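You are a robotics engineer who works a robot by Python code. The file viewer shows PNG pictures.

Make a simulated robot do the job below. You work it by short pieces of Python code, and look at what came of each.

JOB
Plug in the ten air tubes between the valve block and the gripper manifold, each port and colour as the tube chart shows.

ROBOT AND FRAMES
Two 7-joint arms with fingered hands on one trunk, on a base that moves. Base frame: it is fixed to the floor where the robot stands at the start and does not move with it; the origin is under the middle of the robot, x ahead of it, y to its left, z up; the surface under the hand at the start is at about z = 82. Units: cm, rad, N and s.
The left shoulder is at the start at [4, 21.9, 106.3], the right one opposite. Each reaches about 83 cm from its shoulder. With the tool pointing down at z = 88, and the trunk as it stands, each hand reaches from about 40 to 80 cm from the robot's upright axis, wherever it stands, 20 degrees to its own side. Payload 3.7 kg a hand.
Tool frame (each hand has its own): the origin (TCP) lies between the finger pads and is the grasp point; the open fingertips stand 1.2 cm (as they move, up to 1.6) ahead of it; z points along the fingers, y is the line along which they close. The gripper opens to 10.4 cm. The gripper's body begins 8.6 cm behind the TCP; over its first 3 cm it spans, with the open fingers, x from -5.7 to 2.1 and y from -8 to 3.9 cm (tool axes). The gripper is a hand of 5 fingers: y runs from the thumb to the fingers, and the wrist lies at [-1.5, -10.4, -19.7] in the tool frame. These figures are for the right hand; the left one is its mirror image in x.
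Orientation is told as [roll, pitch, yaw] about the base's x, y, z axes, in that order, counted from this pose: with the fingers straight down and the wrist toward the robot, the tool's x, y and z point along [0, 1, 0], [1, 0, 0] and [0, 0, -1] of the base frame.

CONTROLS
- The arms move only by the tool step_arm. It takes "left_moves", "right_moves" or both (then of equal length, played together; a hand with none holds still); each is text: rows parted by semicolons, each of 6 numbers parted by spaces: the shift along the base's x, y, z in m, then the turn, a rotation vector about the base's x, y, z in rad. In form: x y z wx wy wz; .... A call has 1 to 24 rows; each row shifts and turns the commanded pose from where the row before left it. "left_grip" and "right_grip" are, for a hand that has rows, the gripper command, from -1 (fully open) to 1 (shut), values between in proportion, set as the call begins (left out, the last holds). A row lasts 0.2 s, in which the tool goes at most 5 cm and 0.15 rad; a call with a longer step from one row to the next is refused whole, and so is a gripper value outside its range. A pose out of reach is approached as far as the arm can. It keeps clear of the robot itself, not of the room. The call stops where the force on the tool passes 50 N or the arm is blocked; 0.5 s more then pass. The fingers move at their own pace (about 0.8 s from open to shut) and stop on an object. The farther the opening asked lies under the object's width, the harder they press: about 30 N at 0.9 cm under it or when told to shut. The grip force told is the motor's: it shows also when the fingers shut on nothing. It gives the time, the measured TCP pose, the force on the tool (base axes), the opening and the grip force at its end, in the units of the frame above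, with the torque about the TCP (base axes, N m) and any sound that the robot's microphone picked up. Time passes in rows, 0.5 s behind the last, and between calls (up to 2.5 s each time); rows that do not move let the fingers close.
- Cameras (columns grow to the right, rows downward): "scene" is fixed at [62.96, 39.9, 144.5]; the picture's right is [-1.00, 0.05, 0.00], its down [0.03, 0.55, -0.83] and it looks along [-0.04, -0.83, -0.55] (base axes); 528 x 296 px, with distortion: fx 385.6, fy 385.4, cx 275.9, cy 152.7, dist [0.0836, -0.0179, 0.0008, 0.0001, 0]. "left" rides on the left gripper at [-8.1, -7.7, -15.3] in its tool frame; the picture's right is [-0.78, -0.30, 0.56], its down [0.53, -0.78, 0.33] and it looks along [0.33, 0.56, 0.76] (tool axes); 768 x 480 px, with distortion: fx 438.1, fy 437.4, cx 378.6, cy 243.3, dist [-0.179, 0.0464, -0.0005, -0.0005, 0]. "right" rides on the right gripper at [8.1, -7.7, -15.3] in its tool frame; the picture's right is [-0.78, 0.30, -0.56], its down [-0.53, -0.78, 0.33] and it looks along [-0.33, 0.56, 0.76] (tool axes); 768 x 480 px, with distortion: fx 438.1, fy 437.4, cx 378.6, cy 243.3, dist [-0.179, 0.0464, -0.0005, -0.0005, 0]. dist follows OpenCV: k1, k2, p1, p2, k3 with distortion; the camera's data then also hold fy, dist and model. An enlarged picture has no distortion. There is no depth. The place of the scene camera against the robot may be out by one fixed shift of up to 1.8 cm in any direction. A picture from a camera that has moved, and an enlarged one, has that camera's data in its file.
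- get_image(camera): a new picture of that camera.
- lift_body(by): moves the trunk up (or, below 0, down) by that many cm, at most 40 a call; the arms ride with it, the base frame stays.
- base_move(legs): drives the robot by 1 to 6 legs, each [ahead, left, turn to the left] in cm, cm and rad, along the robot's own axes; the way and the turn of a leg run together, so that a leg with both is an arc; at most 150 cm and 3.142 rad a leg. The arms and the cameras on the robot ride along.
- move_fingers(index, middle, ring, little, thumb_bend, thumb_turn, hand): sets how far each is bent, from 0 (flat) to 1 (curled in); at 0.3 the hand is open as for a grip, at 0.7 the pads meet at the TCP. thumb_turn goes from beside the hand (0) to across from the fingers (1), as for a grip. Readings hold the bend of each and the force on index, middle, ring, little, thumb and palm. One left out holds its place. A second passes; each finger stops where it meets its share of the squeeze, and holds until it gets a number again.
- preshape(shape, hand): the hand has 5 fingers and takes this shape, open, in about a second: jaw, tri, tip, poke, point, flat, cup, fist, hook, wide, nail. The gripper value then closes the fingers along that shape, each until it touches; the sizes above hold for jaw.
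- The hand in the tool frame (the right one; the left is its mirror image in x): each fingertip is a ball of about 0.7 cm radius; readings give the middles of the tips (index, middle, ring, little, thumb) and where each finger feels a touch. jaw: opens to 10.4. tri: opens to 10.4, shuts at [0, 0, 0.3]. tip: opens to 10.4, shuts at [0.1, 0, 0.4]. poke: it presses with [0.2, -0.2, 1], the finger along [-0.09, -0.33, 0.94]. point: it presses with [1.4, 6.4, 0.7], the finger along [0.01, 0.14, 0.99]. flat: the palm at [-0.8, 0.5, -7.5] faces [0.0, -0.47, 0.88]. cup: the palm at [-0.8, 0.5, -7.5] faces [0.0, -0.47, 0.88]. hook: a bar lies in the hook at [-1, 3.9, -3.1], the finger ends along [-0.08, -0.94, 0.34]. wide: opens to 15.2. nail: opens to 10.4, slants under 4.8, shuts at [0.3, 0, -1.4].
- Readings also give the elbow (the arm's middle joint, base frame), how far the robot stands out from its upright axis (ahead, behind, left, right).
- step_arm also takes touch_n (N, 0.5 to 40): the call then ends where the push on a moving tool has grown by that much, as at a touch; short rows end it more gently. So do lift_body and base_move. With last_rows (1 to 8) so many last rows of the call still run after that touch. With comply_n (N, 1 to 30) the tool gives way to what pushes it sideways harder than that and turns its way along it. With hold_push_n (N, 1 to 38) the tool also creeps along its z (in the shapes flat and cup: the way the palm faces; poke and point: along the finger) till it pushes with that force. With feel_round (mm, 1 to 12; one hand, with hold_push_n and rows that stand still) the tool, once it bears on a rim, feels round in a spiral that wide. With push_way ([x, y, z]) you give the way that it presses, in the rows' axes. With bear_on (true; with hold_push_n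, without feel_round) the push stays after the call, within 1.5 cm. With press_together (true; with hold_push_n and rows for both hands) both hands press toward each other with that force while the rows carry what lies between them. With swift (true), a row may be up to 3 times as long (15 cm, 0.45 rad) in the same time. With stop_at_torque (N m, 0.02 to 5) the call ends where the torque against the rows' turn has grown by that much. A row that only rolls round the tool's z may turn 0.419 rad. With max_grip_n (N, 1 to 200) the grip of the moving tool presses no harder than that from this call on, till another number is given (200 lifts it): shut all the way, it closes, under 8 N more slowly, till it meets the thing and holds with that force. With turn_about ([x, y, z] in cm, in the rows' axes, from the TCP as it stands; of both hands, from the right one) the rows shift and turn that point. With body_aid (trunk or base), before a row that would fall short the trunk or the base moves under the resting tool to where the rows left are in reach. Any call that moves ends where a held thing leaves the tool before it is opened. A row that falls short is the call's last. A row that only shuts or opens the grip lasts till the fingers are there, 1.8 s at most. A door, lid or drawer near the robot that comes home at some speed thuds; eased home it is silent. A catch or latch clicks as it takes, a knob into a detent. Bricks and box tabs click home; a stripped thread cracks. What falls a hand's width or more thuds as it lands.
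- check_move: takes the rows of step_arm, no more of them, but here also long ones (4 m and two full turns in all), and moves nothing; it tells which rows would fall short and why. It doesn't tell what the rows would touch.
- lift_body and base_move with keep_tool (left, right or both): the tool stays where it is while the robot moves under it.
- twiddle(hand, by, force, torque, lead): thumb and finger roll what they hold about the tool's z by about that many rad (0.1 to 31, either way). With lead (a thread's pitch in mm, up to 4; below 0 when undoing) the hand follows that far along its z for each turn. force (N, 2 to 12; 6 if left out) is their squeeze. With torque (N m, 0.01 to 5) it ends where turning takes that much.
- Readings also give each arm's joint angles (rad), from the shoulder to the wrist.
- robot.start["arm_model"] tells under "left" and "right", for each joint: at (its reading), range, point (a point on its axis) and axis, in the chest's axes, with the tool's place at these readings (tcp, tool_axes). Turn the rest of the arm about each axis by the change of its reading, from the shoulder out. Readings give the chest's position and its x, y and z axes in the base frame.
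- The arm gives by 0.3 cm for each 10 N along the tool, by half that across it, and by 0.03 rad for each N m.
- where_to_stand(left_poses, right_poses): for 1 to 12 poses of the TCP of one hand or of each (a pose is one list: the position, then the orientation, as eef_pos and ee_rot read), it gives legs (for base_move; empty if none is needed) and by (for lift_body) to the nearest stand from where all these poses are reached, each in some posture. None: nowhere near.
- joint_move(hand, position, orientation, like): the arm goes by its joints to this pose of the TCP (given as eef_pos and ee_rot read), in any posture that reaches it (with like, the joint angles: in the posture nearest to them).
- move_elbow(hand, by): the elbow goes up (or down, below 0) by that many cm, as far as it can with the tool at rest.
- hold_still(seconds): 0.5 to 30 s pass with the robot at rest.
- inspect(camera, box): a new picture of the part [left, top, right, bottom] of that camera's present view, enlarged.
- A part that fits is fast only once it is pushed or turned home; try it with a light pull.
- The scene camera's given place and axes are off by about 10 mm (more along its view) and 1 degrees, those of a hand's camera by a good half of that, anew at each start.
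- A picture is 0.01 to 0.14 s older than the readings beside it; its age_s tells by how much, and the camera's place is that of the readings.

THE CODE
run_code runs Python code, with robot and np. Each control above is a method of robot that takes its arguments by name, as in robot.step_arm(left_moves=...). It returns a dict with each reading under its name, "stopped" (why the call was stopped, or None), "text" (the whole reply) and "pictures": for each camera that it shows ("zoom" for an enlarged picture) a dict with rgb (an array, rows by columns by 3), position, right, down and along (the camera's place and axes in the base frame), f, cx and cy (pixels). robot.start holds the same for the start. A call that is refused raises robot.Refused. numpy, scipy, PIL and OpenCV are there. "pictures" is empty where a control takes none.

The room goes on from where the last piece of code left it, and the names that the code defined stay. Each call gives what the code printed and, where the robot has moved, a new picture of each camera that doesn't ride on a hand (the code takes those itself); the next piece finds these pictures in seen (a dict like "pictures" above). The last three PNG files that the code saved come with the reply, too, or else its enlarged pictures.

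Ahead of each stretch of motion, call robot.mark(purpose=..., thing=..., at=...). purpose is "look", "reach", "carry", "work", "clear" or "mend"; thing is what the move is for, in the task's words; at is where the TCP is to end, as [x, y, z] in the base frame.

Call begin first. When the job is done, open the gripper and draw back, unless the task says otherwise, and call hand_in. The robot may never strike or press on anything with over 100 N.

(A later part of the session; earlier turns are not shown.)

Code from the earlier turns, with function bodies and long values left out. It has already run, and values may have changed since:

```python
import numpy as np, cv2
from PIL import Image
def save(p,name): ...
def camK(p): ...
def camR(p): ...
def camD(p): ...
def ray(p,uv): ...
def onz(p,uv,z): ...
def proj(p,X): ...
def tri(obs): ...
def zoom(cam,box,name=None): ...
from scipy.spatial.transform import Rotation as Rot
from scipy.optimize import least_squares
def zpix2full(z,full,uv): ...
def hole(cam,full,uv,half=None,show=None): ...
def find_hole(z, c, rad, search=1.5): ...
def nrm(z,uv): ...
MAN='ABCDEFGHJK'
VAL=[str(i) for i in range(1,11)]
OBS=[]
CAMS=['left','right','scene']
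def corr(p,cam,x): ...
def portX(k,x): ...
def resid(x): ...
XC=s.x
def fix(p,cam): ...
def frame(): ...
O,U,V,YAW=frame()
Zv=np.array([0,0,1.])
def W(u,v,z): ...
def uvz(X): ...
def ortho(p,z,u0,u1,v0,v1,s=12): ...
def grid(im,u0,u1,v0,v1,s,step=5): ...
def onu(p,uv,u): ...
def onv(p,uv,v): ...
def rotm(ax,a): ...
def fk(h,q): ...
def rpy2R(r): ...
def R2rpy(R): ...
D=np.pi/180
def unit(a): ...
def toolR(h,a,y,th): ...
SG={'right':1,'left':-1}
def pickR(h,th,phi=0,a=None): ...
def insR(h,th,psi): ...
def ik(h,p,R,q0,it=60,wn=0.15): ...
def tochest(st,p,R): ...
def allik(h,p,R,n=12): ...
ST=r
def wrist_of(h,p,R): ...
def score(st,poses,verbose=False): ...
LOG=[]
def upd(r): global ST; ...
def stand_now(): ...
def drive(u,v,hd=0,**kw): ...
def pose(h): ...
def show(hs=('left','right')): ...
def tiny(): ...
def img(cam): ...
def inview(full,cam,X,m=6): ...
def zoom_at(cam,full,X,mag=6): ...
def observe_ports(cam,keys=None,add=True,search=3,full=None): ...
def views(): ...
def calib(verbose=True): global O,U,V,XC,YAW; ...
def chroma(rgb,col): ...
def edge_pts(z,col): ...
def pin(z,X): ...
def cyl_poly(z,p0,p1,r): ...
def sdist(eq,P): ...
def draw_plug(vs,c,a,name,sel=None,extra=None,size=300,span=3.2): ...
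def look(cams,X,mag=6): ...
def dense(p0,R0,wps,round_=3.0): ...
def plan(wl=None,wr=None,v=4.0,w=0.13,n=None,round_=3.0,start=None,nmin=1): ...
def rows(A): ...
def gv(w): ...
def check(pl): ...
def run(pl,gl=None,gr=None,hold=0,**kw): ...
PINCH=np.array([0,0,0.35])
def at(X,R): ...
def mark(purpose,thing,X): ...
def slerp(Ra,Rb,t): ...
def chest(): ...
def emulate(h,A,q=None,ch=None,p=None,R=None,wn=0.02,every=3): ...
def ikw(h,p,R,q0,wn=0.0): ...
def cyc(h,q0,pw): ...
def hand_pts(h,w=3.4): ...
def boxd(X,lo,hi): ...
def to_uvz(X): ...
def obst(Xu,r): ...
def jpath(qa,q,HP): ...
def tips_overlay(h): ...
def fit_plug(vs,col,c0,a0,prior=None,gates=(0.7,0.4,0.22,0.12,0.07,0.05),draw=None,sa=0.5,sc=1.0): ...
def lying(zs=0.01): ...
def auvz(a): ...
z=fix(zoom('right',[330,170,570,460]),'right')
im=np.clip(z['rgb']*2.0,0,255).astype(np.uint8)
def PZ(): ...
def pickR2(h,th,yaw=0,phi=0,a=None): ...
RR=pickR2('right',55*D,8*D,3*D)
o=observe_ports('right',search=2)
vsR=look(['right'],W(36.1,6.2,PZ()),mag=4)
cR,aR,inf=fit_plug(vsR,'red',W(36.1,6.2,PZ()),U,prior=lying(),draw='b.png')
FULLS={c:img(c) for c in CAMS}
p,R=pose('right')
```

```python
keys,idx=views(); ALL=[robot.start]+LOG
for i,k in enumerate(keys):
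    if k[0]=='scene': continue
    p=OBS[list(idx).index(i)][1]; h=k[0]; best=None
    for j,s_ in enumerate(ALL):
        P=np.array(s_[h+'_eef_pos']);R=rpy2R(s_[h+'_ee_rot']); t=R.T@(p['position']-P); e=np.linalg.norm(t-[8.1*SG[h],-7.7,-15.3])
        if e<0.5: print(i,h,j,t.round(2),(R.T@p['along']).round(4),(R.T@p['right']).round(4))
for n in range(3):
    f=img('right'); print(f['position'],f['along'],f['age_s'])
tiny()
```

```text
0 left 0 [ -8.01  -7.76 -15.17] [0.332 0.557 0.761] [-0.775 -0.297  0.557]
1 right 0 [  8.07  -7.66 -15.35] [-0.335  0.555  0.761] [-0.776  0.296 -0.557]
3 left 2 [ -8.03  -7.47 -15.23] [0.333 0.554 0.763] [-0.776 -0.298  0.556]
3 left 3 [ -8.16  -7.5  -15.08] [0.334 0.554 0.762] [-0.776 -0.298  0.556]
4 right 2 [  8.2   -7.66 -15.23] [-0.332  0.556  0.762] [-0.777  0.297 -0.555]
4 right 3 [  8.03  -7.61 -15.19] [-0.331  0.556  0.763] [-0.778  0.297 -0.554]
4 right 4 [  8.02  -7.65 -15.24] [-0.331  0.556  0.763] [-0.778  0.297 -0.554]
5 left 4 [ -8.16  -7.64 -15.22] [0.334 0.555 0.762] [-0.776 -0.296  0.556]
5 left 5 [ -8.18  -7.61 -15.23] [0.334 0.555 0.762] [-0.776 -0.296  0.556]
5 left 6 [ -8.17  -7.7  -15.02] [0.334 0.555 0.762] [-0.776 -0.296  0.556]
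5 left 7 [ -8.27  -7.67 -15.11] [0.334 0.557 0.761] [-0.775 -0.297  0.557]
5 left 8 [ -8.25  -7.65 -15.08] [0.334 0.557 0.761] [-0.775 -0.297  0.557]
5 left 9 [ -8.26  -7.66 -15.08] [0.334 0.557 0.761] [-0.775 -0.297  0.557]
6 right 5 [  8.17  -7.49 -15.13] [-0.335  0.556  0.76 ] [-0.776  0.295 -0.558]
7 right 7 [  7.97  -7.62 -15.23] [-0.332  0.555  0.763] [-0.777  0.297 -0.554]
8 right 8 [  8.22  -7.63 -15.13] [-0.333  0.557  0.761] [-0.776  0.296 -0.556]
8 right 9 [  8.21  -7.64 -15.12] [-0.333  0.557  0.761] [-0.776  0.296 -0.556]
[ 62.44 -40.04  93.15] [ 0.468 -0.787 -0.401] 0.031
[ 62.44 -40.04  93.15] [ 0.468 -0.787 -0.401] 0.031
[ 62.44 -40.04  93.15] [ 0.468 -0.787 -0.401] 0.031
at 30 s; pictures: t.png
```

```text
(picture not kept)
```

```python
match={0:0,1:0,3:3,4:3,5:5,6:5,7:7,8:8}
def camnom(h):
    s=SG[h]; Rn=np.array([[-0.7763,0.2966*s,-0.5562*s],[-0.535*s,-0.777,0.331],[-0.3333*s,0.5556,0.7617]]); U_,_,Vt=np.linalg.svd(Rn); return U_@Vt,np.array([8.12*s,-7.65,-15.22])
def cam_from_tcp(h,P,R):
    Rn,t=camnom(h); M=Rn@R.T; return dict(position=P+R@t,right=M[0],down=M[1],along=M[2])
OBS_raw=list(OBS); XC_keep=XC.copy()
def blend(a,b,wp,wr):
    d={q:(1-wr)*np.array(a[q])+wr*np.array(b[q]) for q in('right','down','along')}; d['position']=(1-wp)*a['position']+wp*b['position']; return d
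def cost_variant(wp,wr):
    ob=[]
    for (cam,p,k,n),i in zip(OBS_raw,idx):
        if cam!='scene':
            s_=ALL[match[i]]; p=blend(p,cam_from_tcp(cam,np.array(s_[cam+'_eef_pos']),rpy2R(s_[cam+'_ee_rot'])),wp,wr)
        ob.append((cam,p,k,n))
    def res(x):
        r=[];cache={}
        for (cam,p,k,n),i in zip(ob,idx):
            if i not in cache: cache[i]=corr(p,cam,x)
            R,o=cache[i]; c=R@(portX(k,x)-o); r+=list((c[:2]/c[2]-n)*c[2]/0.05/3)
        for i,(sr,st) in enumerate([(0.007,0.5),(0.007,0.5),(0.012,1.0)]): r+=list(x[6*i:6*i+3]/sr)+list(x[6*i+3:6*i+6]/st)
        return np.array(r)
    s=least_squares(res,XC_keep,x_scale='jac'); return s
for wp,wr in [(0,0),(1,1),(0.5,0.5),(1,0),(0,1)]:
    s=cost_variant(wp,wr); print(wp,wr,'rms cm',round(np.sqrt(np.mean(s.fun[:-18]**2))*0.15,4),s.x[18:23],s.x[3:6],s.x[9:12])
tiny()
```

```text
0 0 rms cm 0.0572 [ 73.372 -20.959  85.615  -0.295   4.002] [ 0.236 -0.824 -0.42 ] [ 0.078 -0.937 -0.567]
1 1 rms cm 0.0295 [ 72.823 -20.692  85.82   -0.292   3.996] [ 0.389 -0.372 -0.544] [ 0.086 -0.585 -0.885]
0.5 0.5 rms cm 0.0359 [ 73.099 -20.824  85.714  -0.294   3.999] [ 0.315 -0.597 -0.48 ] [ 0.078 -0.763 -0.725]
1 0 rms cm 0.0566 [ 73.539 -20.976  85.713  -0.297   3.997] [ 0.299 -1.012 -0.131] [ 0.187 -1.073 -0.548]
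0 1 rms cm 0.0508 [ 72.649 -20.677  85.73   -0.29    4.001] [ 0.326 -0.18  -0.841] [-0.017 -0.442 -0.91 ]
at 30 s; pictures: t.png
```

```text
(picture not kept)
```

```python
OBS=[]
for (cam,p,k,n),i in zip(OBS_raw,idx):
    if cam!='scene':
        s_=ALL[match[i]]; p=blend(p,cam_from_tcp(cam,np.array(s_[cam+'_eef_pos']),rpy2R(s_[cam+'_ee_rot'])),0.85,0.85)
    OBS.append((cam,p,k,n))
def reb(p,cam):
    if cam!='scene': p=dict(p); p.update(blend(p,cam_from_tcp(cam,*pose(cam)),0.85,0.85))
    return p
def img(cam): return reb(robot.get_image(camera=cam)['pictures'][cam],cam)
def zoom(cam,box,name=None):
    p=reb(robot.inspect(camera=cam,box=[int(x) for x in box])['pictures']['zoom'],cam)
    if name: save(p,name)
    return p
def calib(verbose=True):
    global XC,O,U,V,YAW
    keys,idx=views(); nv=len(keys); grp=[]
    for i in range(nv):
        ob=[OBS[j] for j in np.where(idx==i)[0]]; grp.append((ob[0][0],ob[0][1],np.array([o[2] in MAN for o in ob]),np.array([MAN.index(o[2]) if o[2] in MAN else VAL.index(o[2]) for o in ob]),np.array([o[3] for o in ob])))
    def res(x):
        r=[]
        for i,(cam,p,ism,ii,n) in enumerate(grp):
            R,o=corr(p,cam,x); e=x[28+6*i:34+6*i]; R=Rot.from_rotvec(e[:3]).as_matrix()@R;o=o+e[3:]
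            b=np.where(ism[:,None],x[18:23],x[23:28]); X=b[:,:3]+(ii*b[:,4])[:,None]*np.c_[np.sin(b[:,3]),-np.cos(b[:,3]),0*ii]
            c=(X-o)@R.T; q=((c[:,:2]/c[:,2:]-n)*c[:,2:]/0.012).ravel(); r.append(q/(1+q*q/4)**0.25)
        for i,(sr,st) in enumerate([(0.007,0.5),(0.007,0.5),(0.012,1.0)]): r+=[x[6*i:6*i+3]/sr,x[6*i+3:6*i+6]/st]
        for i in range(nv):
            e=x[28+6*i:34+6*i]; sc_=0.01 if keys[i][0]=='scene' else 1; r+=[e[:3]/(0.001*sc_),e[3:]/(0.03*sc_)]
        return np.concatenate(r)
    s=least_squares(res,np.r_[XC,np.zeros(6*nv)],x_scale='jac'); XC=s.x[:28]; O,U,V,YAW=frame()
    if verbose:
        print(XC[:18].reshape(3,6)); print(XC[18:].reshape(2,5)); print('rms',np.sqrt(np.mean(s.fun[:2*len(OBS)]**2)).round(2),'max',np.abs(s.fun[:2*len(OBS)]).max().round(1),'sd',np.sqrt(np.diag(np.linalg.inv(s.jac.T@s.jac)))[18:23])
        e=s.x[28:].reshape(-1,6)[-10:]; print('view rot(mrad)',(np.linalg.norm(e[:,:3],axis=1)*1000).round(1),'pos',np.linalg.norm(e[:,3:],axis=1).round(3))
calib()
FULLS={c:img(c) for c in CAMS}
o=observe_ports('right',search=2,add=False); print({k:v.round(2).tolist() for k,v in o.items()})
vsR=look(['right'],W(36.1,6.2,PZ()),mag=4); cR,aR,inf=fit_plug(vsR,'red',W(36.1,6.2,PZ()),U,prior=lying()); print(uvz(cR),auvz(aR),inf)
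vsL=look(['left','scene'],W(0,6.2,PZ()),mag=5); cL,aL,inf=fit_plug(vsL,'red',W(0,6.2,PZ()),-U,prior=lying()); print(uvz(cL),auvz(aL),inf)
c2,a2,inf=fit_plug(vsL,'red',cL,aL); print('free',uvz(c2),auvz(a2),inf,PZ())
show(); Image.fromarray(np.hstack([tips_overlay('left')[:,150:600],tips_overlay('right')[:,150:600]])).save('a.png')
```

```text
[[-0.009  0.003 -0.001  0.183 -0.372 -0.327]
 [ 0.001  0.008 -0.01  -0.065 -1.042 -0.779]
 [-0.003 -0.005 -0.002 -1.245 -0.285  0.019]]
[[ 73.304 -20.423  85.662  -0.294   4.005]
 [ 85.769 -24.201  88.255  -0.294   4.006]]
rms 0.38 max 1.4 sd [0.164 0.068 0.066 0.001 0.003]
view rot(mrad) [1.5 1.2 0.  1.5 1.  0.3 0.7 1.1 0.7] pos [0.054 0.038 0.    0.066 0.018 0.016 0.054 0.033 0.065]
{'H': [-0.06, 0.06], 'J': [-0.05, 0.06], 'K': [-0.04, 0.06]}
[36.069  6.06  82.361] [ 1.     0.001 -0.001] {'n': [117], 'rms': [0.015], 'sd_tip': 0.054}
[-0.044  6.237 82.36 ] [-1.    -0.007  0.   ] {'n': [217, 43], 'rms': [0.017, 0.03], 'sd_tip': 0.027}
free [-0.053  6.254 82.327] [-1.    -0.006 -0.003] {'n': [217, 41], 'rms': [0.015, 0.029], 'sd_tip': 0.179} 82.36156892879153
left uvz [-9.    1.8  98.29] F [0.1, -0.2, 1.0] T [-0.01, 0.01, 0.01] open 3.22 grip 0.1 q [ 1.66  0.48 -1.76  1.51  0.81 -1.54  0.89] elbow [-22. -26. 120.]
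right uvz [36.    5.49 85.91] F [-0.7, -0.9, 0.9] T [0.01, -0.01, 0.01] open 2.11 grip 0.0 q [ 1.13  0.5  -1.35  1.35  0.3  -1.31  0.65] elbow [ 48. -29. 106.]
at 30 s; pictures: a.png
```

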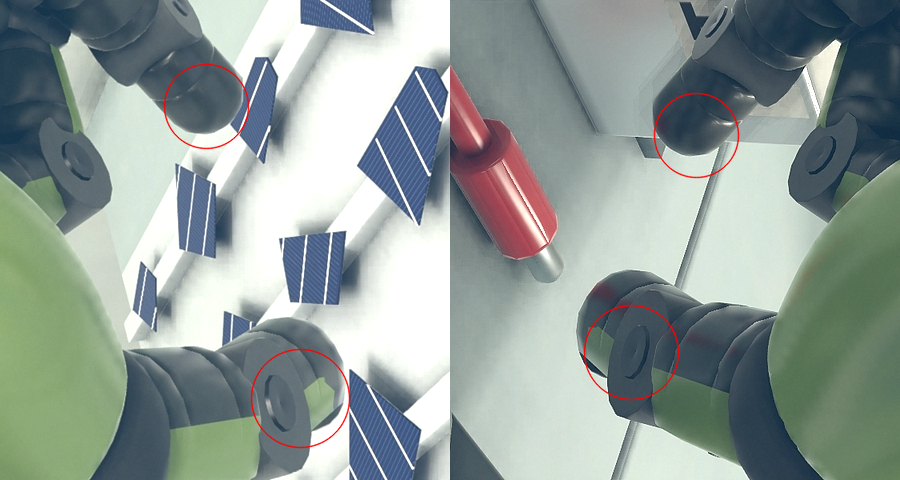

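```python
TIPOBS=[]
for h,d in (('left',(-1,-11)),('right',(-3,-19))):
    p,R=pose(h); z0=zoom_at(h,FULLS[h],p,mag=3); z=fix(z0,h); T=np.array(ST[h+'_fingertips'][0]); X=p+R@T; q=pin(z,X)[0]+d
    TIPOBS.append((h,{k:np.array(z0[k]) for k in('position','right','down','along')},X,nrm(z,q)))
def calib(verbose=True):
    global XC,O,U,V,YAW
    keys,idx=views(); nv=len(keys); grp=[]
    for i in range(nv):
        ob=[OBS[j] for j in np.where(idx==i)[0]]; grp.append((ob[0][0],ob[0][1],np.array([o[2] in MAN for o in ob]),np.array([MAN.index(o[2]) if o[2] in MAN else VAL.index(o[2]) for o in ob]),np.array([o[3] for o in ob])))
    def res(x):
        r=[]
        for i,(cam,p,ism,ii,n) in enumerate(grp):
            R,o=corr(p,cam,x); e=x[28+6*i:34+6*i]; R=Rot.from_rotvec(e[:3]).as_matrix()@R;o=o+e[3:]
            b=np.where(ism[:,None],x[18:23],x[23:28]); X=b[:,:3]+(ii*b[:,4])[:,None]*np.c_[np.sin(b[:,3]),-np.cos(b[:,3]),0*ii]
            c=(X-o)@R.T; q=((c[:,:2]/c[:,2:]-n)*c[:,2:]/0.012).ravel(); r.append(q/(1+q*q/4)**0.25)
        for i,(sr,st) in enumerate([(0.007,0.5),(0.007,0.5),(0.012,1.0)]): r+=[x[6*i:6*i+3]/sr,x[6*i+3:6*i+6]/st]
        for i in range(nv):
            e=x[28+6*i:34+6*i]; sc_=0.01 if keys[i][0]=='scene' else 1; r+=[e[:3]/(0.0012*sc_),e[3:]/(0.045*sc_)]
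        for cam,p,X,n in TIPOBS:
            R,o=corr(p,cam,x); c=R@(X-o); r.append((c[:2]/c[2]-n)*c[2]/0.09)
        return np.concatenate(r)
    s=least_squares(res,np.r_[XC,np.zeros(6*nv)],x_scale='jac'); XC=s.x[:28]; O,U,V,YAW=frame()
    if verbose:
        print(XC[:18].reshape(3,6)); print(XC[18:].reshape(2,5)); print('rms',np.sqrt(np.mean(s.fun[:2*len(OBS)]**2)).round(2),'max',np.abs(s.fun[:2*len(OBS)]).max().round(1),'sd',np.sqrt(np.diag(np.linalg.inv(s.jac.T@s.jac)))[18:23],'tips',(s.fun[-2*len(TIPOBS):]*0.09).round(2))
        e=s.x[28:].reshape(-1,6)[-10:]; print('view rot(mrad)',(np.linalg.norm(e[:,:3],axis=1)*1000).round(1),'pos',np.linalg.norm(e[:,3:],axis=1).round(3))
calib()
o=observe_ports('right',search=2,add=False); print({k:v.round(2).tolist() for k,v in o.items()})
vsR=look(['right'],W(36.1,6.2,PZ()),mag=4); cR,aR,inf=fit_plug(vsR,'red',W(36.1,6.2,PZ()),U,prior=lying()); print(uvz(cR),auvz(aR),inf,PZ())
show(['right']); tiny()
```

```text
[[-0.008  0.004 -0.     0.266 -0.229 -0.528]
 [ 0.     0.008 -0.009 -0.066 -0.821 -0.911]
 [-0.003 -0.004 -0.002 -0.926 -0.34   0.022]]
[[ 73.035 -20.409  85.724  -0.293   4.003]
 [ 85.499 -24.172  88.317  -0.293   4.004]]
rms 0.34 max 1.2 sd [0.083 0.063 0.068 0.001 0.003] tips [-0.04 -0.    0.05  0.09]
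view rot(mrad) [1.2 1.  0.  1.3 0.9 0.4 0.5 1.2 0.5] pos [0.075 0.053 0.    0.115 0.02  0.037 0.067 0.022 0.075]
{'H': [-0.06, 0.07], 'J': [-0.05, 0.07], 'K': [-0.04, 0.07]}
[36.062  6.047 82.423] [ 1.     0.002 -0.001] {'n': [114], 'rms': [0.016], 'sd_tip': 0.055} 82.42359268030992
right uvz [35.94  5.71 85.91] F [-0.7, -0.9, 0.9] T [0.01, -0.01, 0.01] open 2.11 grip 0.0 q [ 1.13  0.5  -1.35  1.35  0.3  -1.31  0.65] elbow [ 48. -28. 106.]
at 30 s; pictures: t.png
```

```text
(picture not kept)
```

```python
RR=pickR2('right',55*D,8*D,3*D); RL=pickR2('left',55*D,8*D,3*D)
def pinch(h): p,R=pose(h); return uvz(p+R@PINCH)
mark('reach','right plug of the red air tube',W(35.9,5.9,82.5))
run(plan(None,[at(W(35.92,5.9,82.35),RR)],v=0.5),touch_n=3.0); show(['right']); print(pinch('right'),ST['right_fingertips'],ST['right_finger forces']); print([k for k in ST if 'touch' in k]); print(ST['text'][-900:])
save(img('right'),'a.png')
```

```text
STOPPED stopped in row 5 (right hand): the force on the tool changed by as much as was asked; the commanded pose now lies on the row's line, as far along as the tool got
["right joints allow a turn about the tool's z of: [1.396, -1.396]", "stopped in row 5 (right hand): the force on the tool changed by as much as was asked; the commanded pose now lies on the row's line, as far along as the tool got"]
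right uvz [35.9   5.91 84.68] F [-1.2, 0.1, -1.0] T [0.0, -0.05, 0.01] open 2.11 grip 0.0 q [ 1.11  0.48 -1.35  1.32  0.27 -1.29  0.66] elbow [ 47. -28. 105.]
[36.093  5.951 84.394] [[0.02, 1.82, 0.37], [-0.87, -0.38, -4.66], [-2.53, -0.75, -5.66], [-3.59, -0.78, -6.1], [0.07, -1.97, 0.25]] [0.0, 0.0, 0.0, 0.1, 0.0, 0.1]
[]
que: [0.0, -0.05, 0.01]
right_opening: 2.11
right_grip_force: 0.0
right_shape: tip
right_bend: [0.61, 0.93, 0.95, 0.96, 0.62, 1.0]
right_finger forces: [0.0, 0.0, 0.0, 0.1, 0.0, 0.1]
right_fingertips: [[0.02, 1.82, 0.37], [-0.87, -0.38, -4.66], [-2.53, -0.75, -5.66], [-3.59, -0.78, -6.1], [0.07, -1.97, 0.25]]
right_joint angles: [1.112, 0.483, -1.347, 1.316, 0.274, -1.286, 0.656]
right_elbow: [32.16, -57.42, 104.91]
right joints allow a turn about the tool's z of: [1.396, -1.396]
trunk travel left (down, up): [-41.1, 6.0]
robot x, y, heading: [13.29, -15.38, -0.29]
stands out: [68.5, 33.5, 42.0, 42.3]
chest position: [13.54, -15.46, 117.34]
chest axes: [[0.9579, -0.2872, -0.0031], [0.2872, 0.9579, 0.0001], [0.0029, -0.001, 1.0]]
stopped in row 5 (right hand): the force on the tool changed by as much as was asked; the commanded pose now lies on the row's line, as far along as the tool got
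at 31 s; pictures: scene, a.png
```

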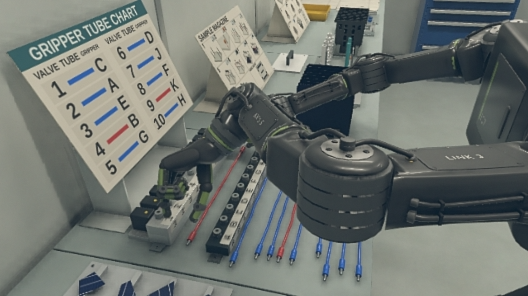

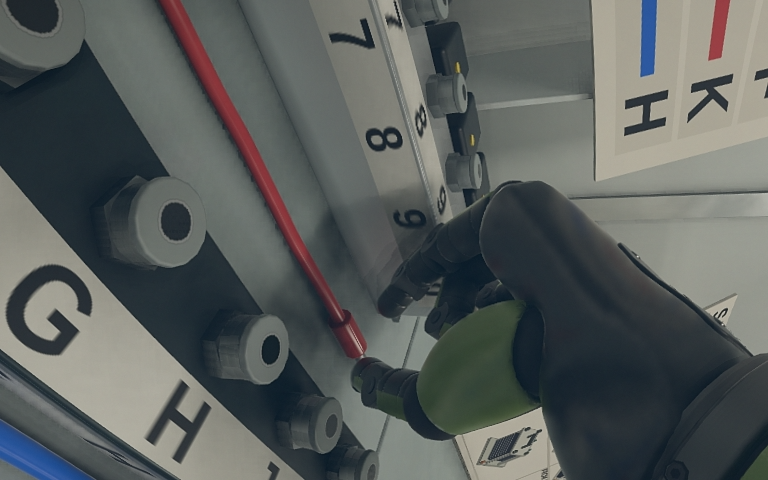

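```python
run(plan(None,[at(W(35.92,5.85,82.35),RR)],v=0.35),touch_n=5.0); show(['right']); print(pinch('right'),ST['right_fingertips'],ST['right_finger forces'])
save(img('right'),'a.png')
```

```text
STOPPED stopped in row 7 (right hand): the force on the tool changed by as much as was asked; the commanded pose now lies on the row's line, as far along as the tool got
["right joints allow a turn about the tool's z of: [1.222, -1.396]", "stopped in row 7 (right hand): the force on the tool changed by as much as was asked; the commanded pose now lies on the row's line, as far along as the tool got"]
right uvz [35.89  5.68 83.22] F [-1.9, 0.8, 0.1] T [-0.06, -0.01, 0.08] open 2.24 grip 0.1 q [ 1.09  0.47 -1.35  1.29  0.25 -1.27  0.67] elbow [ 47. -29. 105.]
[36.09   5.719 82.934] [[0.02, 1.82, 0.37], [-0.97, -0.46, -4.8], [-2.53, -0.75, -5.66], [-3.59, -0.78, -6.1], [-0.12, -1.89, 0.34]] [0.0, 3.3, 0.1, 0.0, 1.0, 0.1]
at 33 s; pictures: scene, a.png
```

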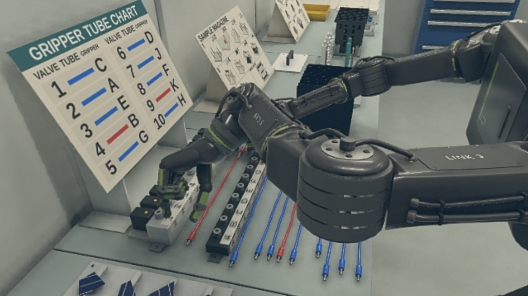

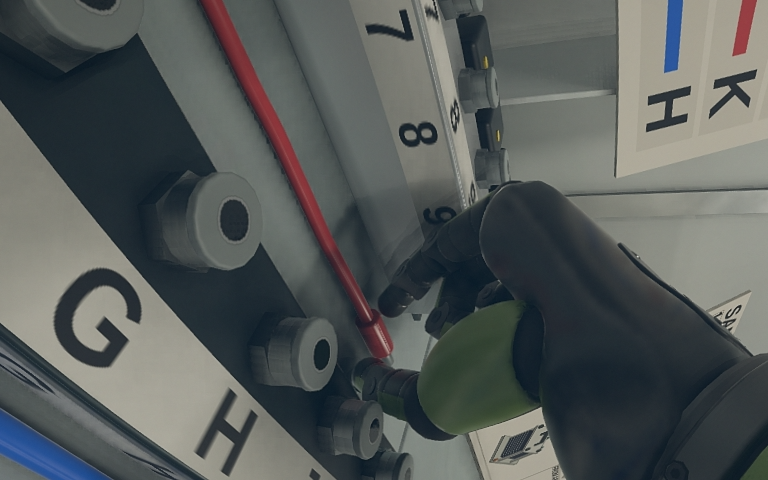

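```python
RR=pickR2('right',55*D,9*D,4.5*D)
run(plan(None,[at(W(35.95,5.8,82.45),RR)],v=0.25),touch_n=8.0); show(['right']); print(pinch('right'),ST['right_fingertips'],ST['right_finger forces'],ST.get('right_touches'))
save(img('right'),'a.png'); print([k for k in ST if k.startswith('right')])
```

```text
STOPPED stopped in row 4 (right hand): the force on the tool changed by as much as was asked; the commanded pose now lies on the row's line, as far along as the tool got
["right joints allow a turn about the tool's z of: [1.222, -1.571]", "stopped in row 4 (right hand): the force on the tool changed by as much as was asked; the commanded pose now lies on the row's line, as far along as the tool got"]
right uvz [35.68  5.77 83.36] F [-4.3, 1.2, 3.9] T [-0.08, 0.08, 0.09] open 2.25 grip 0.1 q [ 1.08  0.48 -1.35  1.31  0.24 -1.25  0.68] elbow [ 47. -29. 104.]
[35.872  5.818 83.074] [[0.02, 1.82, 0.37], [-0.88, -0.29, -4.71], [-2.53, -0.75, -5.66], [-3.59, -0.78, -6.1], [-0.12, -1.89, 0.34]] [0.0, 4.4, 0.0, 0.1, 4.7, 0.0] None
['right_eef_pos', 'right_ee_rot', 'right_contact_force', 'right_torque', 'right_opening', 'right_grip_force', 'right_shape', 'right_bend', 'right_finger forces', 'right_fingertips', 'right_touch', 'right_joint angles', 'right_elbow', "right joints allow a turn about the tool's z of"]
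at 35 s; pictures: scene, a.png
```

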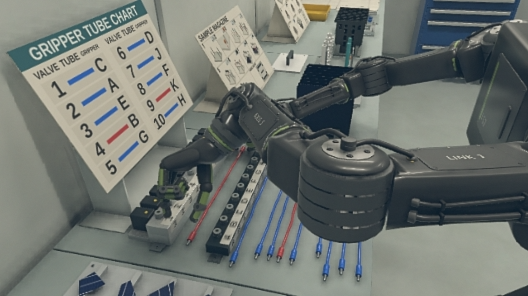

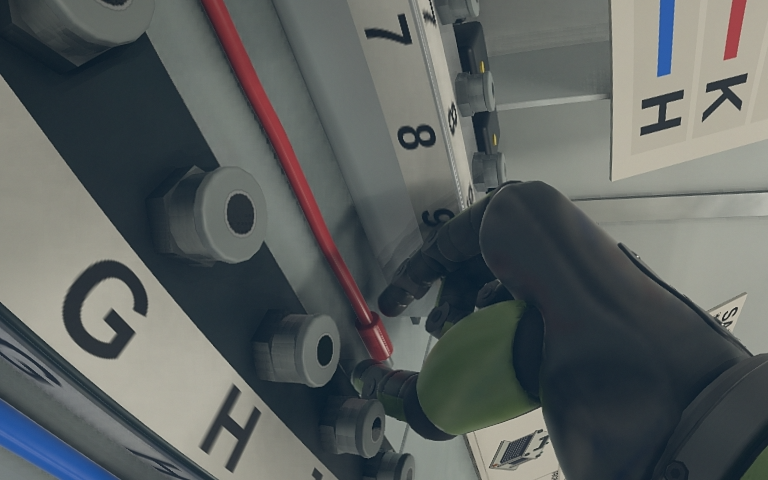

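```python
print(ST['right_touch']); print(LOG[-2].get('right_touch'))
p,R=pose('right')
import re
def touches(h,s=None):
    s=s or ST; t=s.get(h+'_touch'); return t
print(type(ST['right_touch']))
print([uvz(p+R@np.array(t)).round(2) for t in ST['right_fingertips']])
z=zoom('right',[300,270,480,450]); Image.fromarray(np.clip(z['rgb']*2.0,0,255).astype(np.uint8)).save('a.png')
```

```text
[None, [-0.94, 3.83, -3.03], None, None, [0.19, -2.35, 1.26]]
[None, [-1.04, 3.77, -2.99], None, None, [0.29, -2.21, 1.16]]
<class 'list'>
[array([35.59,  7.61, 83.17]), array([33.81,  4.88, 87.69]), array([34.69,  4.44, 89.38]), array([35.32,  4.44, 90.35]), array([36.25,  3.96, 83.02])]
at 35 s; pictures: a.png
```

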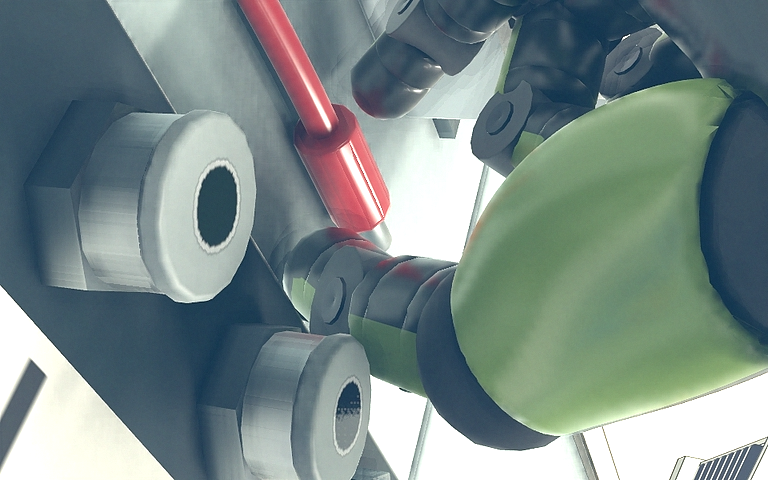

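```python
RR=pickR2('right',55*D,9*D,0)
run(plan(None,[at(W(35.9,5.4,82.85),RR)],n=3)); show(['right']); print(pinch('right'),ST['right_fingertips'],ST['right_finger forces'],ST.get('right_touch'))
p,R=pose('right'); print([uvz(p+R@np.array(t)).round(2) for t in ST['right_fingertips']][::4],[uvz(p+R@np.array(t)).round(2) for t in (ST.get('right_touch') or []) if t])
z=zoom('right',[300,270,480,450]); Image.fromarray(np.clip(z['rgb']*2.0,0,255).astype(np.uint8)).save('a.png')
```

```text
["right joints allow a turn about the tool's z of: [1.222, -1.396]"]
right uvz [35.88  5.55 83.28] F [0.4, -1.3, 3.8] T [-0.02, 0.04, 0.05] open 2.38 grip 0.0 q [ 1.1   0.47 -1.34  1.28  0.3  -1.27  0.61] elbow [ 47. -28. 104.]
[36.078  5.581 82.994] [[-0.08, 1.96, 0.41], [-0.92, -0.3, -4.67], [-2.53, -0.75, -5.66], [-3.59, -0.78, -6.1], [0.09, -1.71, 0.21]] [0.0, 2.4, 0.1, 0.0, 4.0, 0.1] [None, [-0.95, 3.69, -3.09], None, None, [0.54, -1.99, 1.24]]
[array([35.87,  7.53, 83.01]), array([36.19,  3.87, 83.04])] [array([34.32,  9.01, 86.38]), array([36.46,  3.63, 81.94])]
at 36 s; pictures: scene, a.png
```

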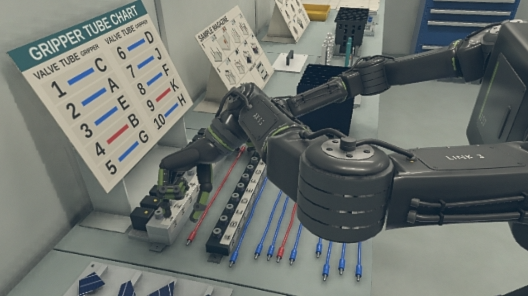

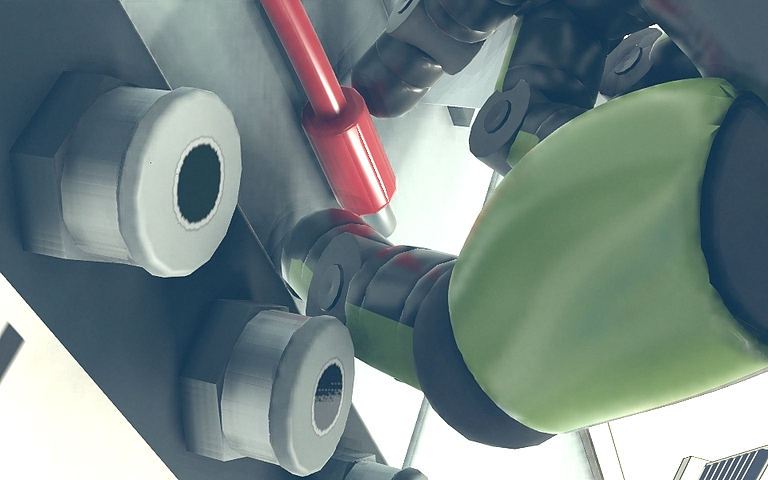

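```python
def fing(h):
    p,R=pose(h); print(h,'tips',ST[h+'_fingertips'][::4],'F',ST[h+'_finger forces'],'touch',ST.get(h+'_touch'),'pinch',pinch(h).round(2))
def handpic(h,name='a.png'):
    box=[300,270,480,450] if h=='right' else [288,270,468,450]
    z=zoom(h,box); Image.fromarray(np.clip(z['rgb']*1.9,0,255).astype(np.uint8)).save(name); return z
run({'right':np.zeros((1,6))},gr=1.0,max_grip_n=18); show(['right']); fing('right'); _=handpic('right')
```

```text
["right joints allow a turn about the tool's z of: [1.222, -1.396]"]
right uvz [35.66  5.67 83.23] F [1.8, -1.2, 4.7] T [-0.06, -0.1, -0.01] open 0.31 grip 17.7 q [ 1.1   0.47 -1.34  1.28  0.3  -1.27  0.62] elbow [ 47. -28. 104.]
right tips [[0.1, 1.02, 0.51], [-0.01, -1.23, 0.35]] F [10.9, 0.0, 0.1, 0.0, 6.1, 0.0] touch [[0.26, 0.78, 0.76], None, None, None, [0.2, -0.65, 0.49]] pinch [35.85  5.7  82.94]
at 37 s; pictures: scene, a.png
```

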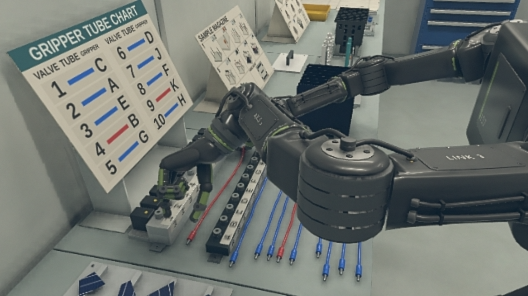

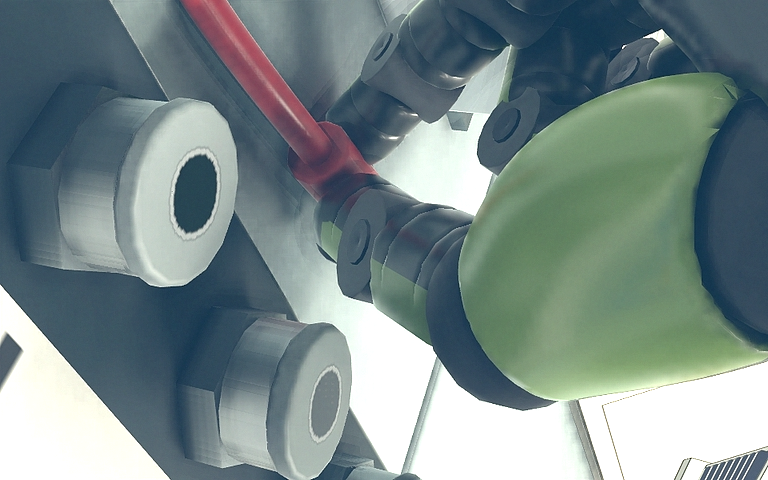

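```python
p,R=pose('right'); mark('carry','red air tube, right plug',p+[0,0,1.5])
run(plan(None,[(p+1.5*Zv-0.1*V,R)],n=3)); show(['right']); fing('right'); _=handpic('right')
```

```text
STOPPED stopped in row 3 (right hand): the held thing left the tool; the commanded pose is now the measured one
["right joints allow a turn about the tool's z of: [1.396, -1.396]", 'stopped in row 3 (right hand): the held thing left the tool; the commanded pose is now the measured one']
right uvz [35.73  5.4  84.34] F [0.6, -0.2, -0.7] T [-0.01, -0.02, 0.01] open 0.1 grip 11.2 q [ 1.11  0.48 -1.33  1.31  0.31 -1.3   0.6 ] elbow [ 47. -29. 105.]
right tips [[0.18, 0.24, 0.34], [-0.07, -0.57, 0.07]] F [0.1, 0.0, 0.0, 0.1, 0.1, 0.0] touch None pinch [35.92  5.43 84.05]
at 39 s; pictures: scene, a.png
```

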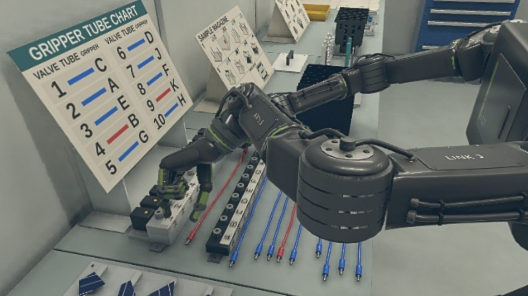

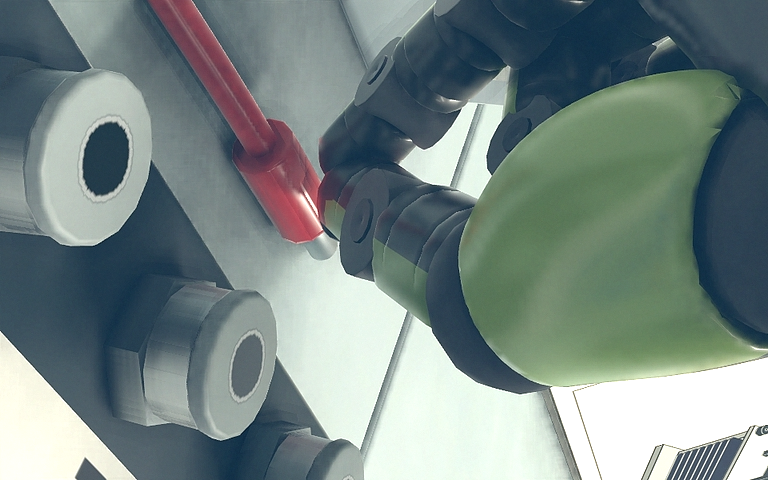

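```python
FULLS={c:img(c) for c in CAMS}
o=observe_ports('right',search=2,add=False); print({k:v.round(2).tolist() for k,v in o.items()})
def PZ(): return 82.57
vsR=look(['right'],W(36.1,5.7,PZ()),mag=4); cR,aR,inf=fit_plug(vsR,'red',W(36.1,5.7,PZ()),U,prior=lying(),draw='b.png'); print(uvz(cR),auvz(aR),inf,PZ())
p,R=pose('left'); z=fix(zoom_at('scene',FULLS['scene'],p+R@[0,0,-1.5],6),'scene')
im=cv2.resize(np.clip(z['rgb']*1.8,0,255).astype(np.uint8),None,fx=2,fy=2,interpolation=cv2.INTER_CUBIC)
for t in ST['left_fingertips']:
    X=p+R@np.array(t);q=pin(z,X)[0]*2+0.5; cv2.circle(im,(int(q[0]),int(q[1])),int(0.7*2*z['f']/((X-z['position'])@z['along'])),(255,0,0),1,cv2.LINE_AA)
Image.fromarray(im).save('a.png'); print(R.T@z['along'],R.T@z['right'],R.T@z['down'])
z=fix(zoom('left',[480,0,768,200]),'left'); im=np.clip(z['rgb']*1.3,0,255).astype(np.uint8)
for v in (9,9.5,10):
    for zz in (82,86.5,87):
        q=pin(z,W(-3,v,zz))[0]; cv2.circle(im,(int(q[0]),int(q[1])),2,(255,0,0),-1); cv2.putText(im,f'{v},{zz}',(int(q[0])+3,int(q[1])),0,0.35,(255,255,0),1)
Image.fromarray(im).save('c.png')
```

```text
{'H': [0.01, -0.05], 'J': [0.02, -0.06], 'K': [0.01, -0.06]}
[35.988  5.149 82.57 ] [0.994 0.108 0.   ] {'n': [78], 'rms': [0.026], 'sd_tip': 0.067} 82.57
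[-0.982  0.191 -0.01 ] [-0.188 -0.973 -0.132] [-0.035 -0.127  0.991]
at 39 s; pictures: b.png, a.png, c.png
```

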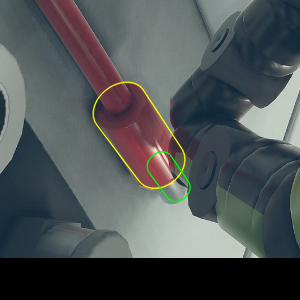

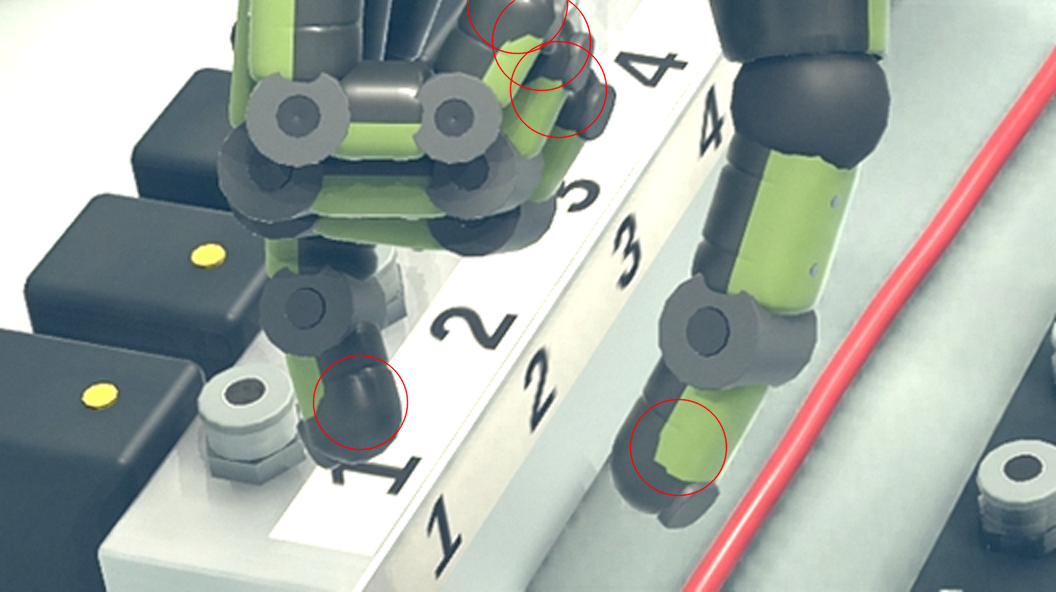

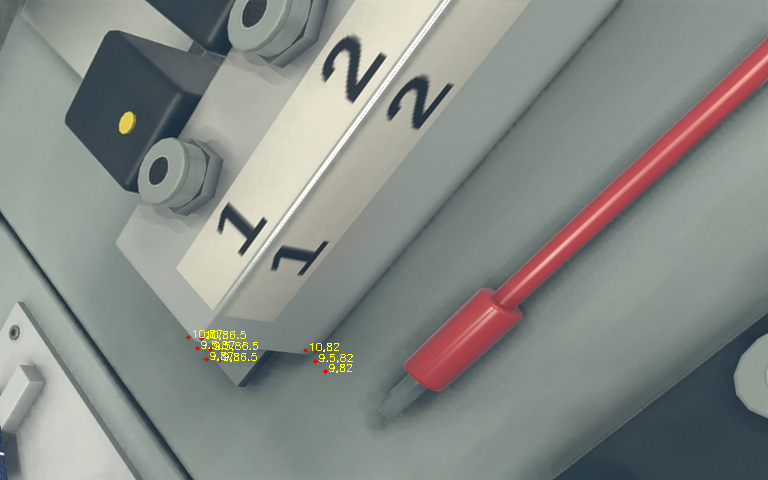

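```python
mark('reach','left plug of the red air tube',W(0,6,83))
upd(robot.preshape(shape='nail',hand='left'))
run({'left':np.zeros((1,6))},gl=gv(1.6))
upd(robot.hold_still(seconds=0.5)); show(['left']); print(ST['left_fingertips'],ST['left_bend'])
def profile(h='left',name='a.png',off=(0,0,-2.5)):
    FULLS['scene']=img('scene'); p,R=pose(h); z=fix(zoom_at('scene',FULLS['scene'],p+R@np.array(off),6),'scene')
    im=cv2.resize(np.clip(z['rgb']*1.8,0,255).astype(np.uint8),None,fx=2,fy=2,interpolation=cv2.INTER_CUBIC)
    for t in ST[h+'_fingertips'][::4]:
        X=p+R@np.array(t);q=pin(z,X)[0]*2+0.5; cv2.circle(im,(int(q[0]),int(q[1])),int(0.7*2*z['f']/((X-z['position'])@z['along'])),(255,0,0),1,cv2.LINE_AA)
    for y in range(-5,6):
        for zz in range(-6,2):
            q=pin(z,p+R@np.array([0,y,zz]))[0]*2+0.5; cv2.circle(im,(int(q[0]),int(q[1])),2,(0,0,255),-1)
            if y%2==0 and zz%2==0: cv2.putText(im,f'{y},{zz}',(int(q[0])+3,int(q[1])),0,0.4,(255,0,255),1)
    Image.fromarray(im).save(name)
profile(); _=handpic('left','b.png')
```

```text
["left joints allow a turn about the tool's z of: [1.745, -1.571]"]
left uvz [-9.03  2.06 98.39] F [1.0, -0.2, -0.2] T [0.0, 0.03, -0.01] open 1.57 grip 0.0 q [ 1.66  0.48 -1.76  1.51  0.81 -1.54  0.89] elbow [-23. -26. 120.]
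[[-0.3, 1.47, -1.28], [0.9, -0.38, -4.69], [2.53, -0.75, -5.5], [3.66, -0.81, -6.17], [-0.16, -1.67, -1.44]] [0.73, 0.93, 0.95, 0.96, 0.5, 1.0]
at 42 s; pictures: scene, a.png, b.png
```

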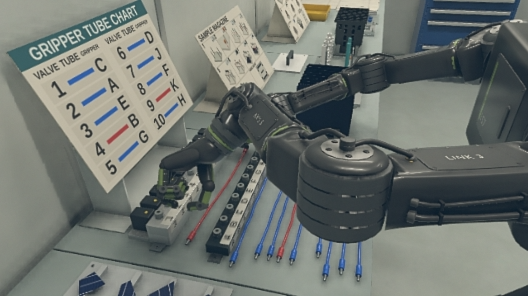

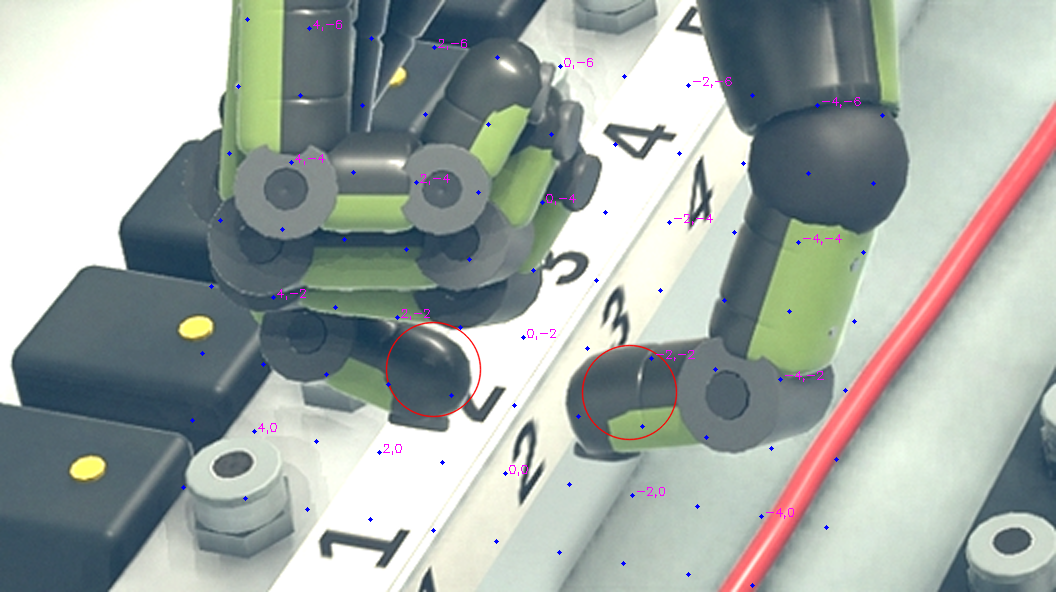

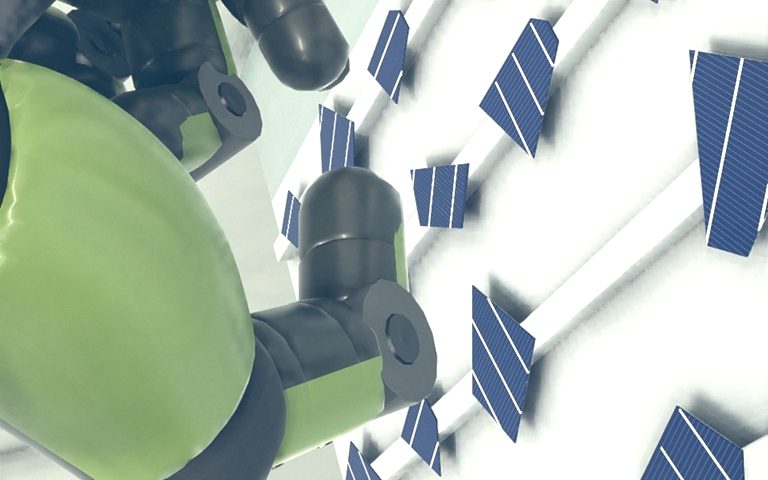

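```python
RR=pickR2('right',55*D,6*D,-3*D)
mark('mend','red air tube, right plug',W(36,5.3,83))
run(plan(None,[at(W(35.95,5.35,84.0),RR)],n=3),gr=gv(2.1),hold=1)
run(plan(None,[at(W(35.95,5.35,82.6),RR)],v=0.3),touch_n=4.0); show(['right']); fing('right')
Zs=[handpic('right','a.png')]
run({'right':np.zeros((1,6))},gr=1.0,max_grip_n=6,hold_push_n=3,push_way=[0,0,-1]); show(['right']); fing('right')
Zs.append(handpic('right','b.png'))
p,R=pose('right')
run(plan(None,[(p+0.8*Zv,R)],n=2)); show(['right']); fing('right'); Zs.append(handpic('right','c.png'))
```

```text
["right joints allow a turn about the tool's z of: [1.222, -1.222]"]
STOPPED stopped in row 7 (right hand): the force on the tool changed by as much as was asked; the commanded pose now lies on the row's line, as far along as the tool got
["right joints allow a turn about the tool's z of: [1.222, -1.222]", "stopped in row 7 (right hand): the force on the tool changed by as much as was asked; the commanded pose now lies on the row's line, as far along as the tool got"]
right uvz [35.83  5.42 83.36] F [-1.0, 0.1, 0.9] T [-0.01, -0.03, -0.02] open 2.13 grip 0.1 q [ 1.11  0.42 -1.32  1.22  0.34 -1.33  0.58] elbow [ 46. -28. 104.]
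right tips [[0.06, 1.68, 0.37], [0.0, -1.86, 0.26]] F [1.1, 0.0, 0.0, 0.0, 0.1, 0.0] touch [[0.25, 1.93, 1.22], None, None, None, None] pinch [36.04  5.43 83.07]
["right joints allow a turn about the tool's z of: [1.222, -1.222]"]
right uvz [35.8   5.4  83.37] F [0.4, -0.5, 2.8] T [-0.02, 0.01, -0.01] open 0.26 grip 6.2 q [ 1.11  0.42 -1.32  1.22  0.34 -1.33  0.58] elbow [ 46. -28. 104.]
right tips [[0.14, 0.78, 0.45], [0.03, -1.11, 0.32]] F [7.1, 0.0, 0.1, 0.1, 5.5, 0.0] touch [[0.17, 0.5, 0.63], None, None, None, [0.19, -0.71, 0.63]] pinch [36.    5.4  83.08]
["right joints allow a turn about the tool's z of: [1.222, -1.222]"]
right uvz [35.67  5.46 84.03] F [0.4, -0.1, 0.8] T [0.02, -0.06, 0.04] open 0.26 grip 0.1 q [ 1.12  0.43 -1.32  1.23  0.35 -1.35  0.57] elbow [ 46. -28. 105.]
right tips [[0.22, 0.37, 0.25], [-0.04, -0.73, 0.18]] F [0.1, 0.0, 0.0, 0.0, 0.1, 0.1] touch None pinch [35.88  5.47 83.74]
at 48 s; pictures: scene, a.png, b.png, c.png
```

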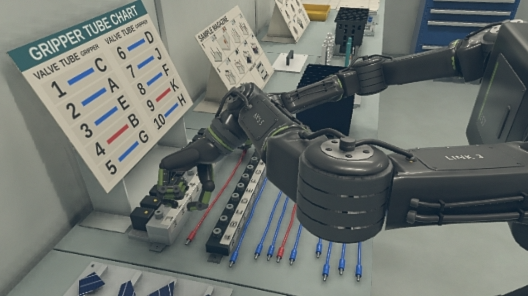

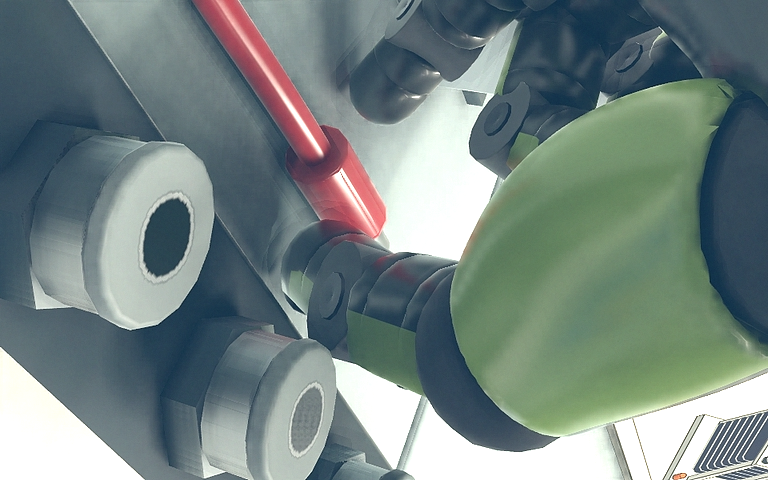

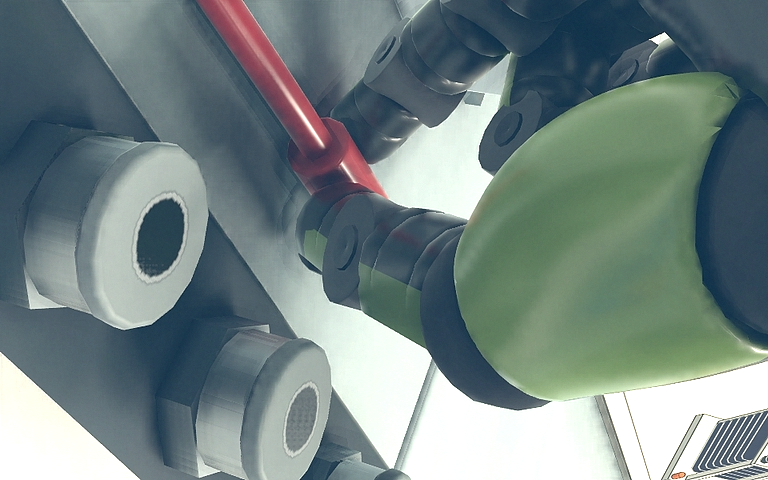

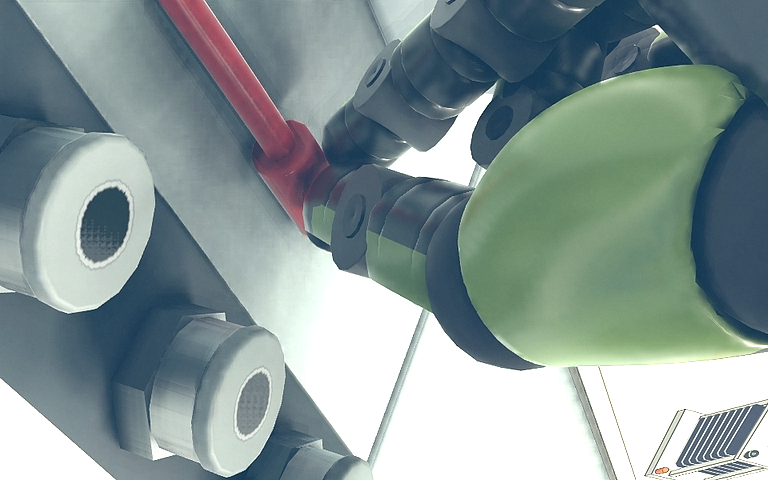

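```python
vsR=[fix(Zs[-1],'right')]; cR,aR,inf=fit_plug(vsR,'red',W(36,5.2,PZ()),U,prior=lying(),draw='b.png'); print(uvz(cR),auvz(aR),inf)
p,R=pose('right'); mark('work','red air tube: slide it out of the channel',W(42.5,5.4,83.5))
run({'right':np.zeros((2,6))},hold_push_n=3,push_way=[0,0,-1],max_grip_n=20); show(['right']); fing('right')
A=np.zeros((9,6)); A[:,:3]=np.outer(np.array([0.5,0.9,1,1,1,1,1,0.9,0.5])/7.8*6.6,U)/100
run({'right':A},hold_push_n=3,push_way=[0,0,-1]); show(['right']); fing('right'); z=handpic('right','a.png')
```

```text
[35.664  5.562 82.57 ] [ 0.989 -0.148  0.   ] {'n': [25], 'rms': [0.02], 'sd_tip': 0.182}
["right joints allow a turn about the tool's z of: [1.222, -1.222]"]
right uvz [35.69  5.42 83.99] F [0.7, 0.2, 2.1] T [0.01, 0.0, -0.01] open 0.0 grip 4.9 q [ 1.12  0.42 -1.32  1.22  0.35 -1.34  0.57] elbow [ 46. -28. 105.]
right tips [[0.2, 0.36, 0.4], [-0.12, -0.64, 0.29]] F [0.1, 0.1, 0.0, 0.1, 0.0, 0.0] touch None pinch [35.89  5.42 83.7 ]
["right joints allow a turn about the tool's z of: [1.396, -1.222]"]
right uvz [42.38  5.42 83.88] F [0.8, 0.5, 2.7] T [0.01, 0.01, 0.0] open 0.0 grip 5.3 q [ 1.1   0.56 -1.28  1.26  0.38 -1.26  0.51] elbow [ 50. -29. 105.]
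right tips [[0.2, 0.36, 0.4], [-0.12, -0.64, 0.29]] F [0.1, 0.1, 0.1, 0.0, 0.1, 0.0] touch None pinch [42.58  5.43 83.59]
at 51 s; pictures: scene, b.png, a.png
```

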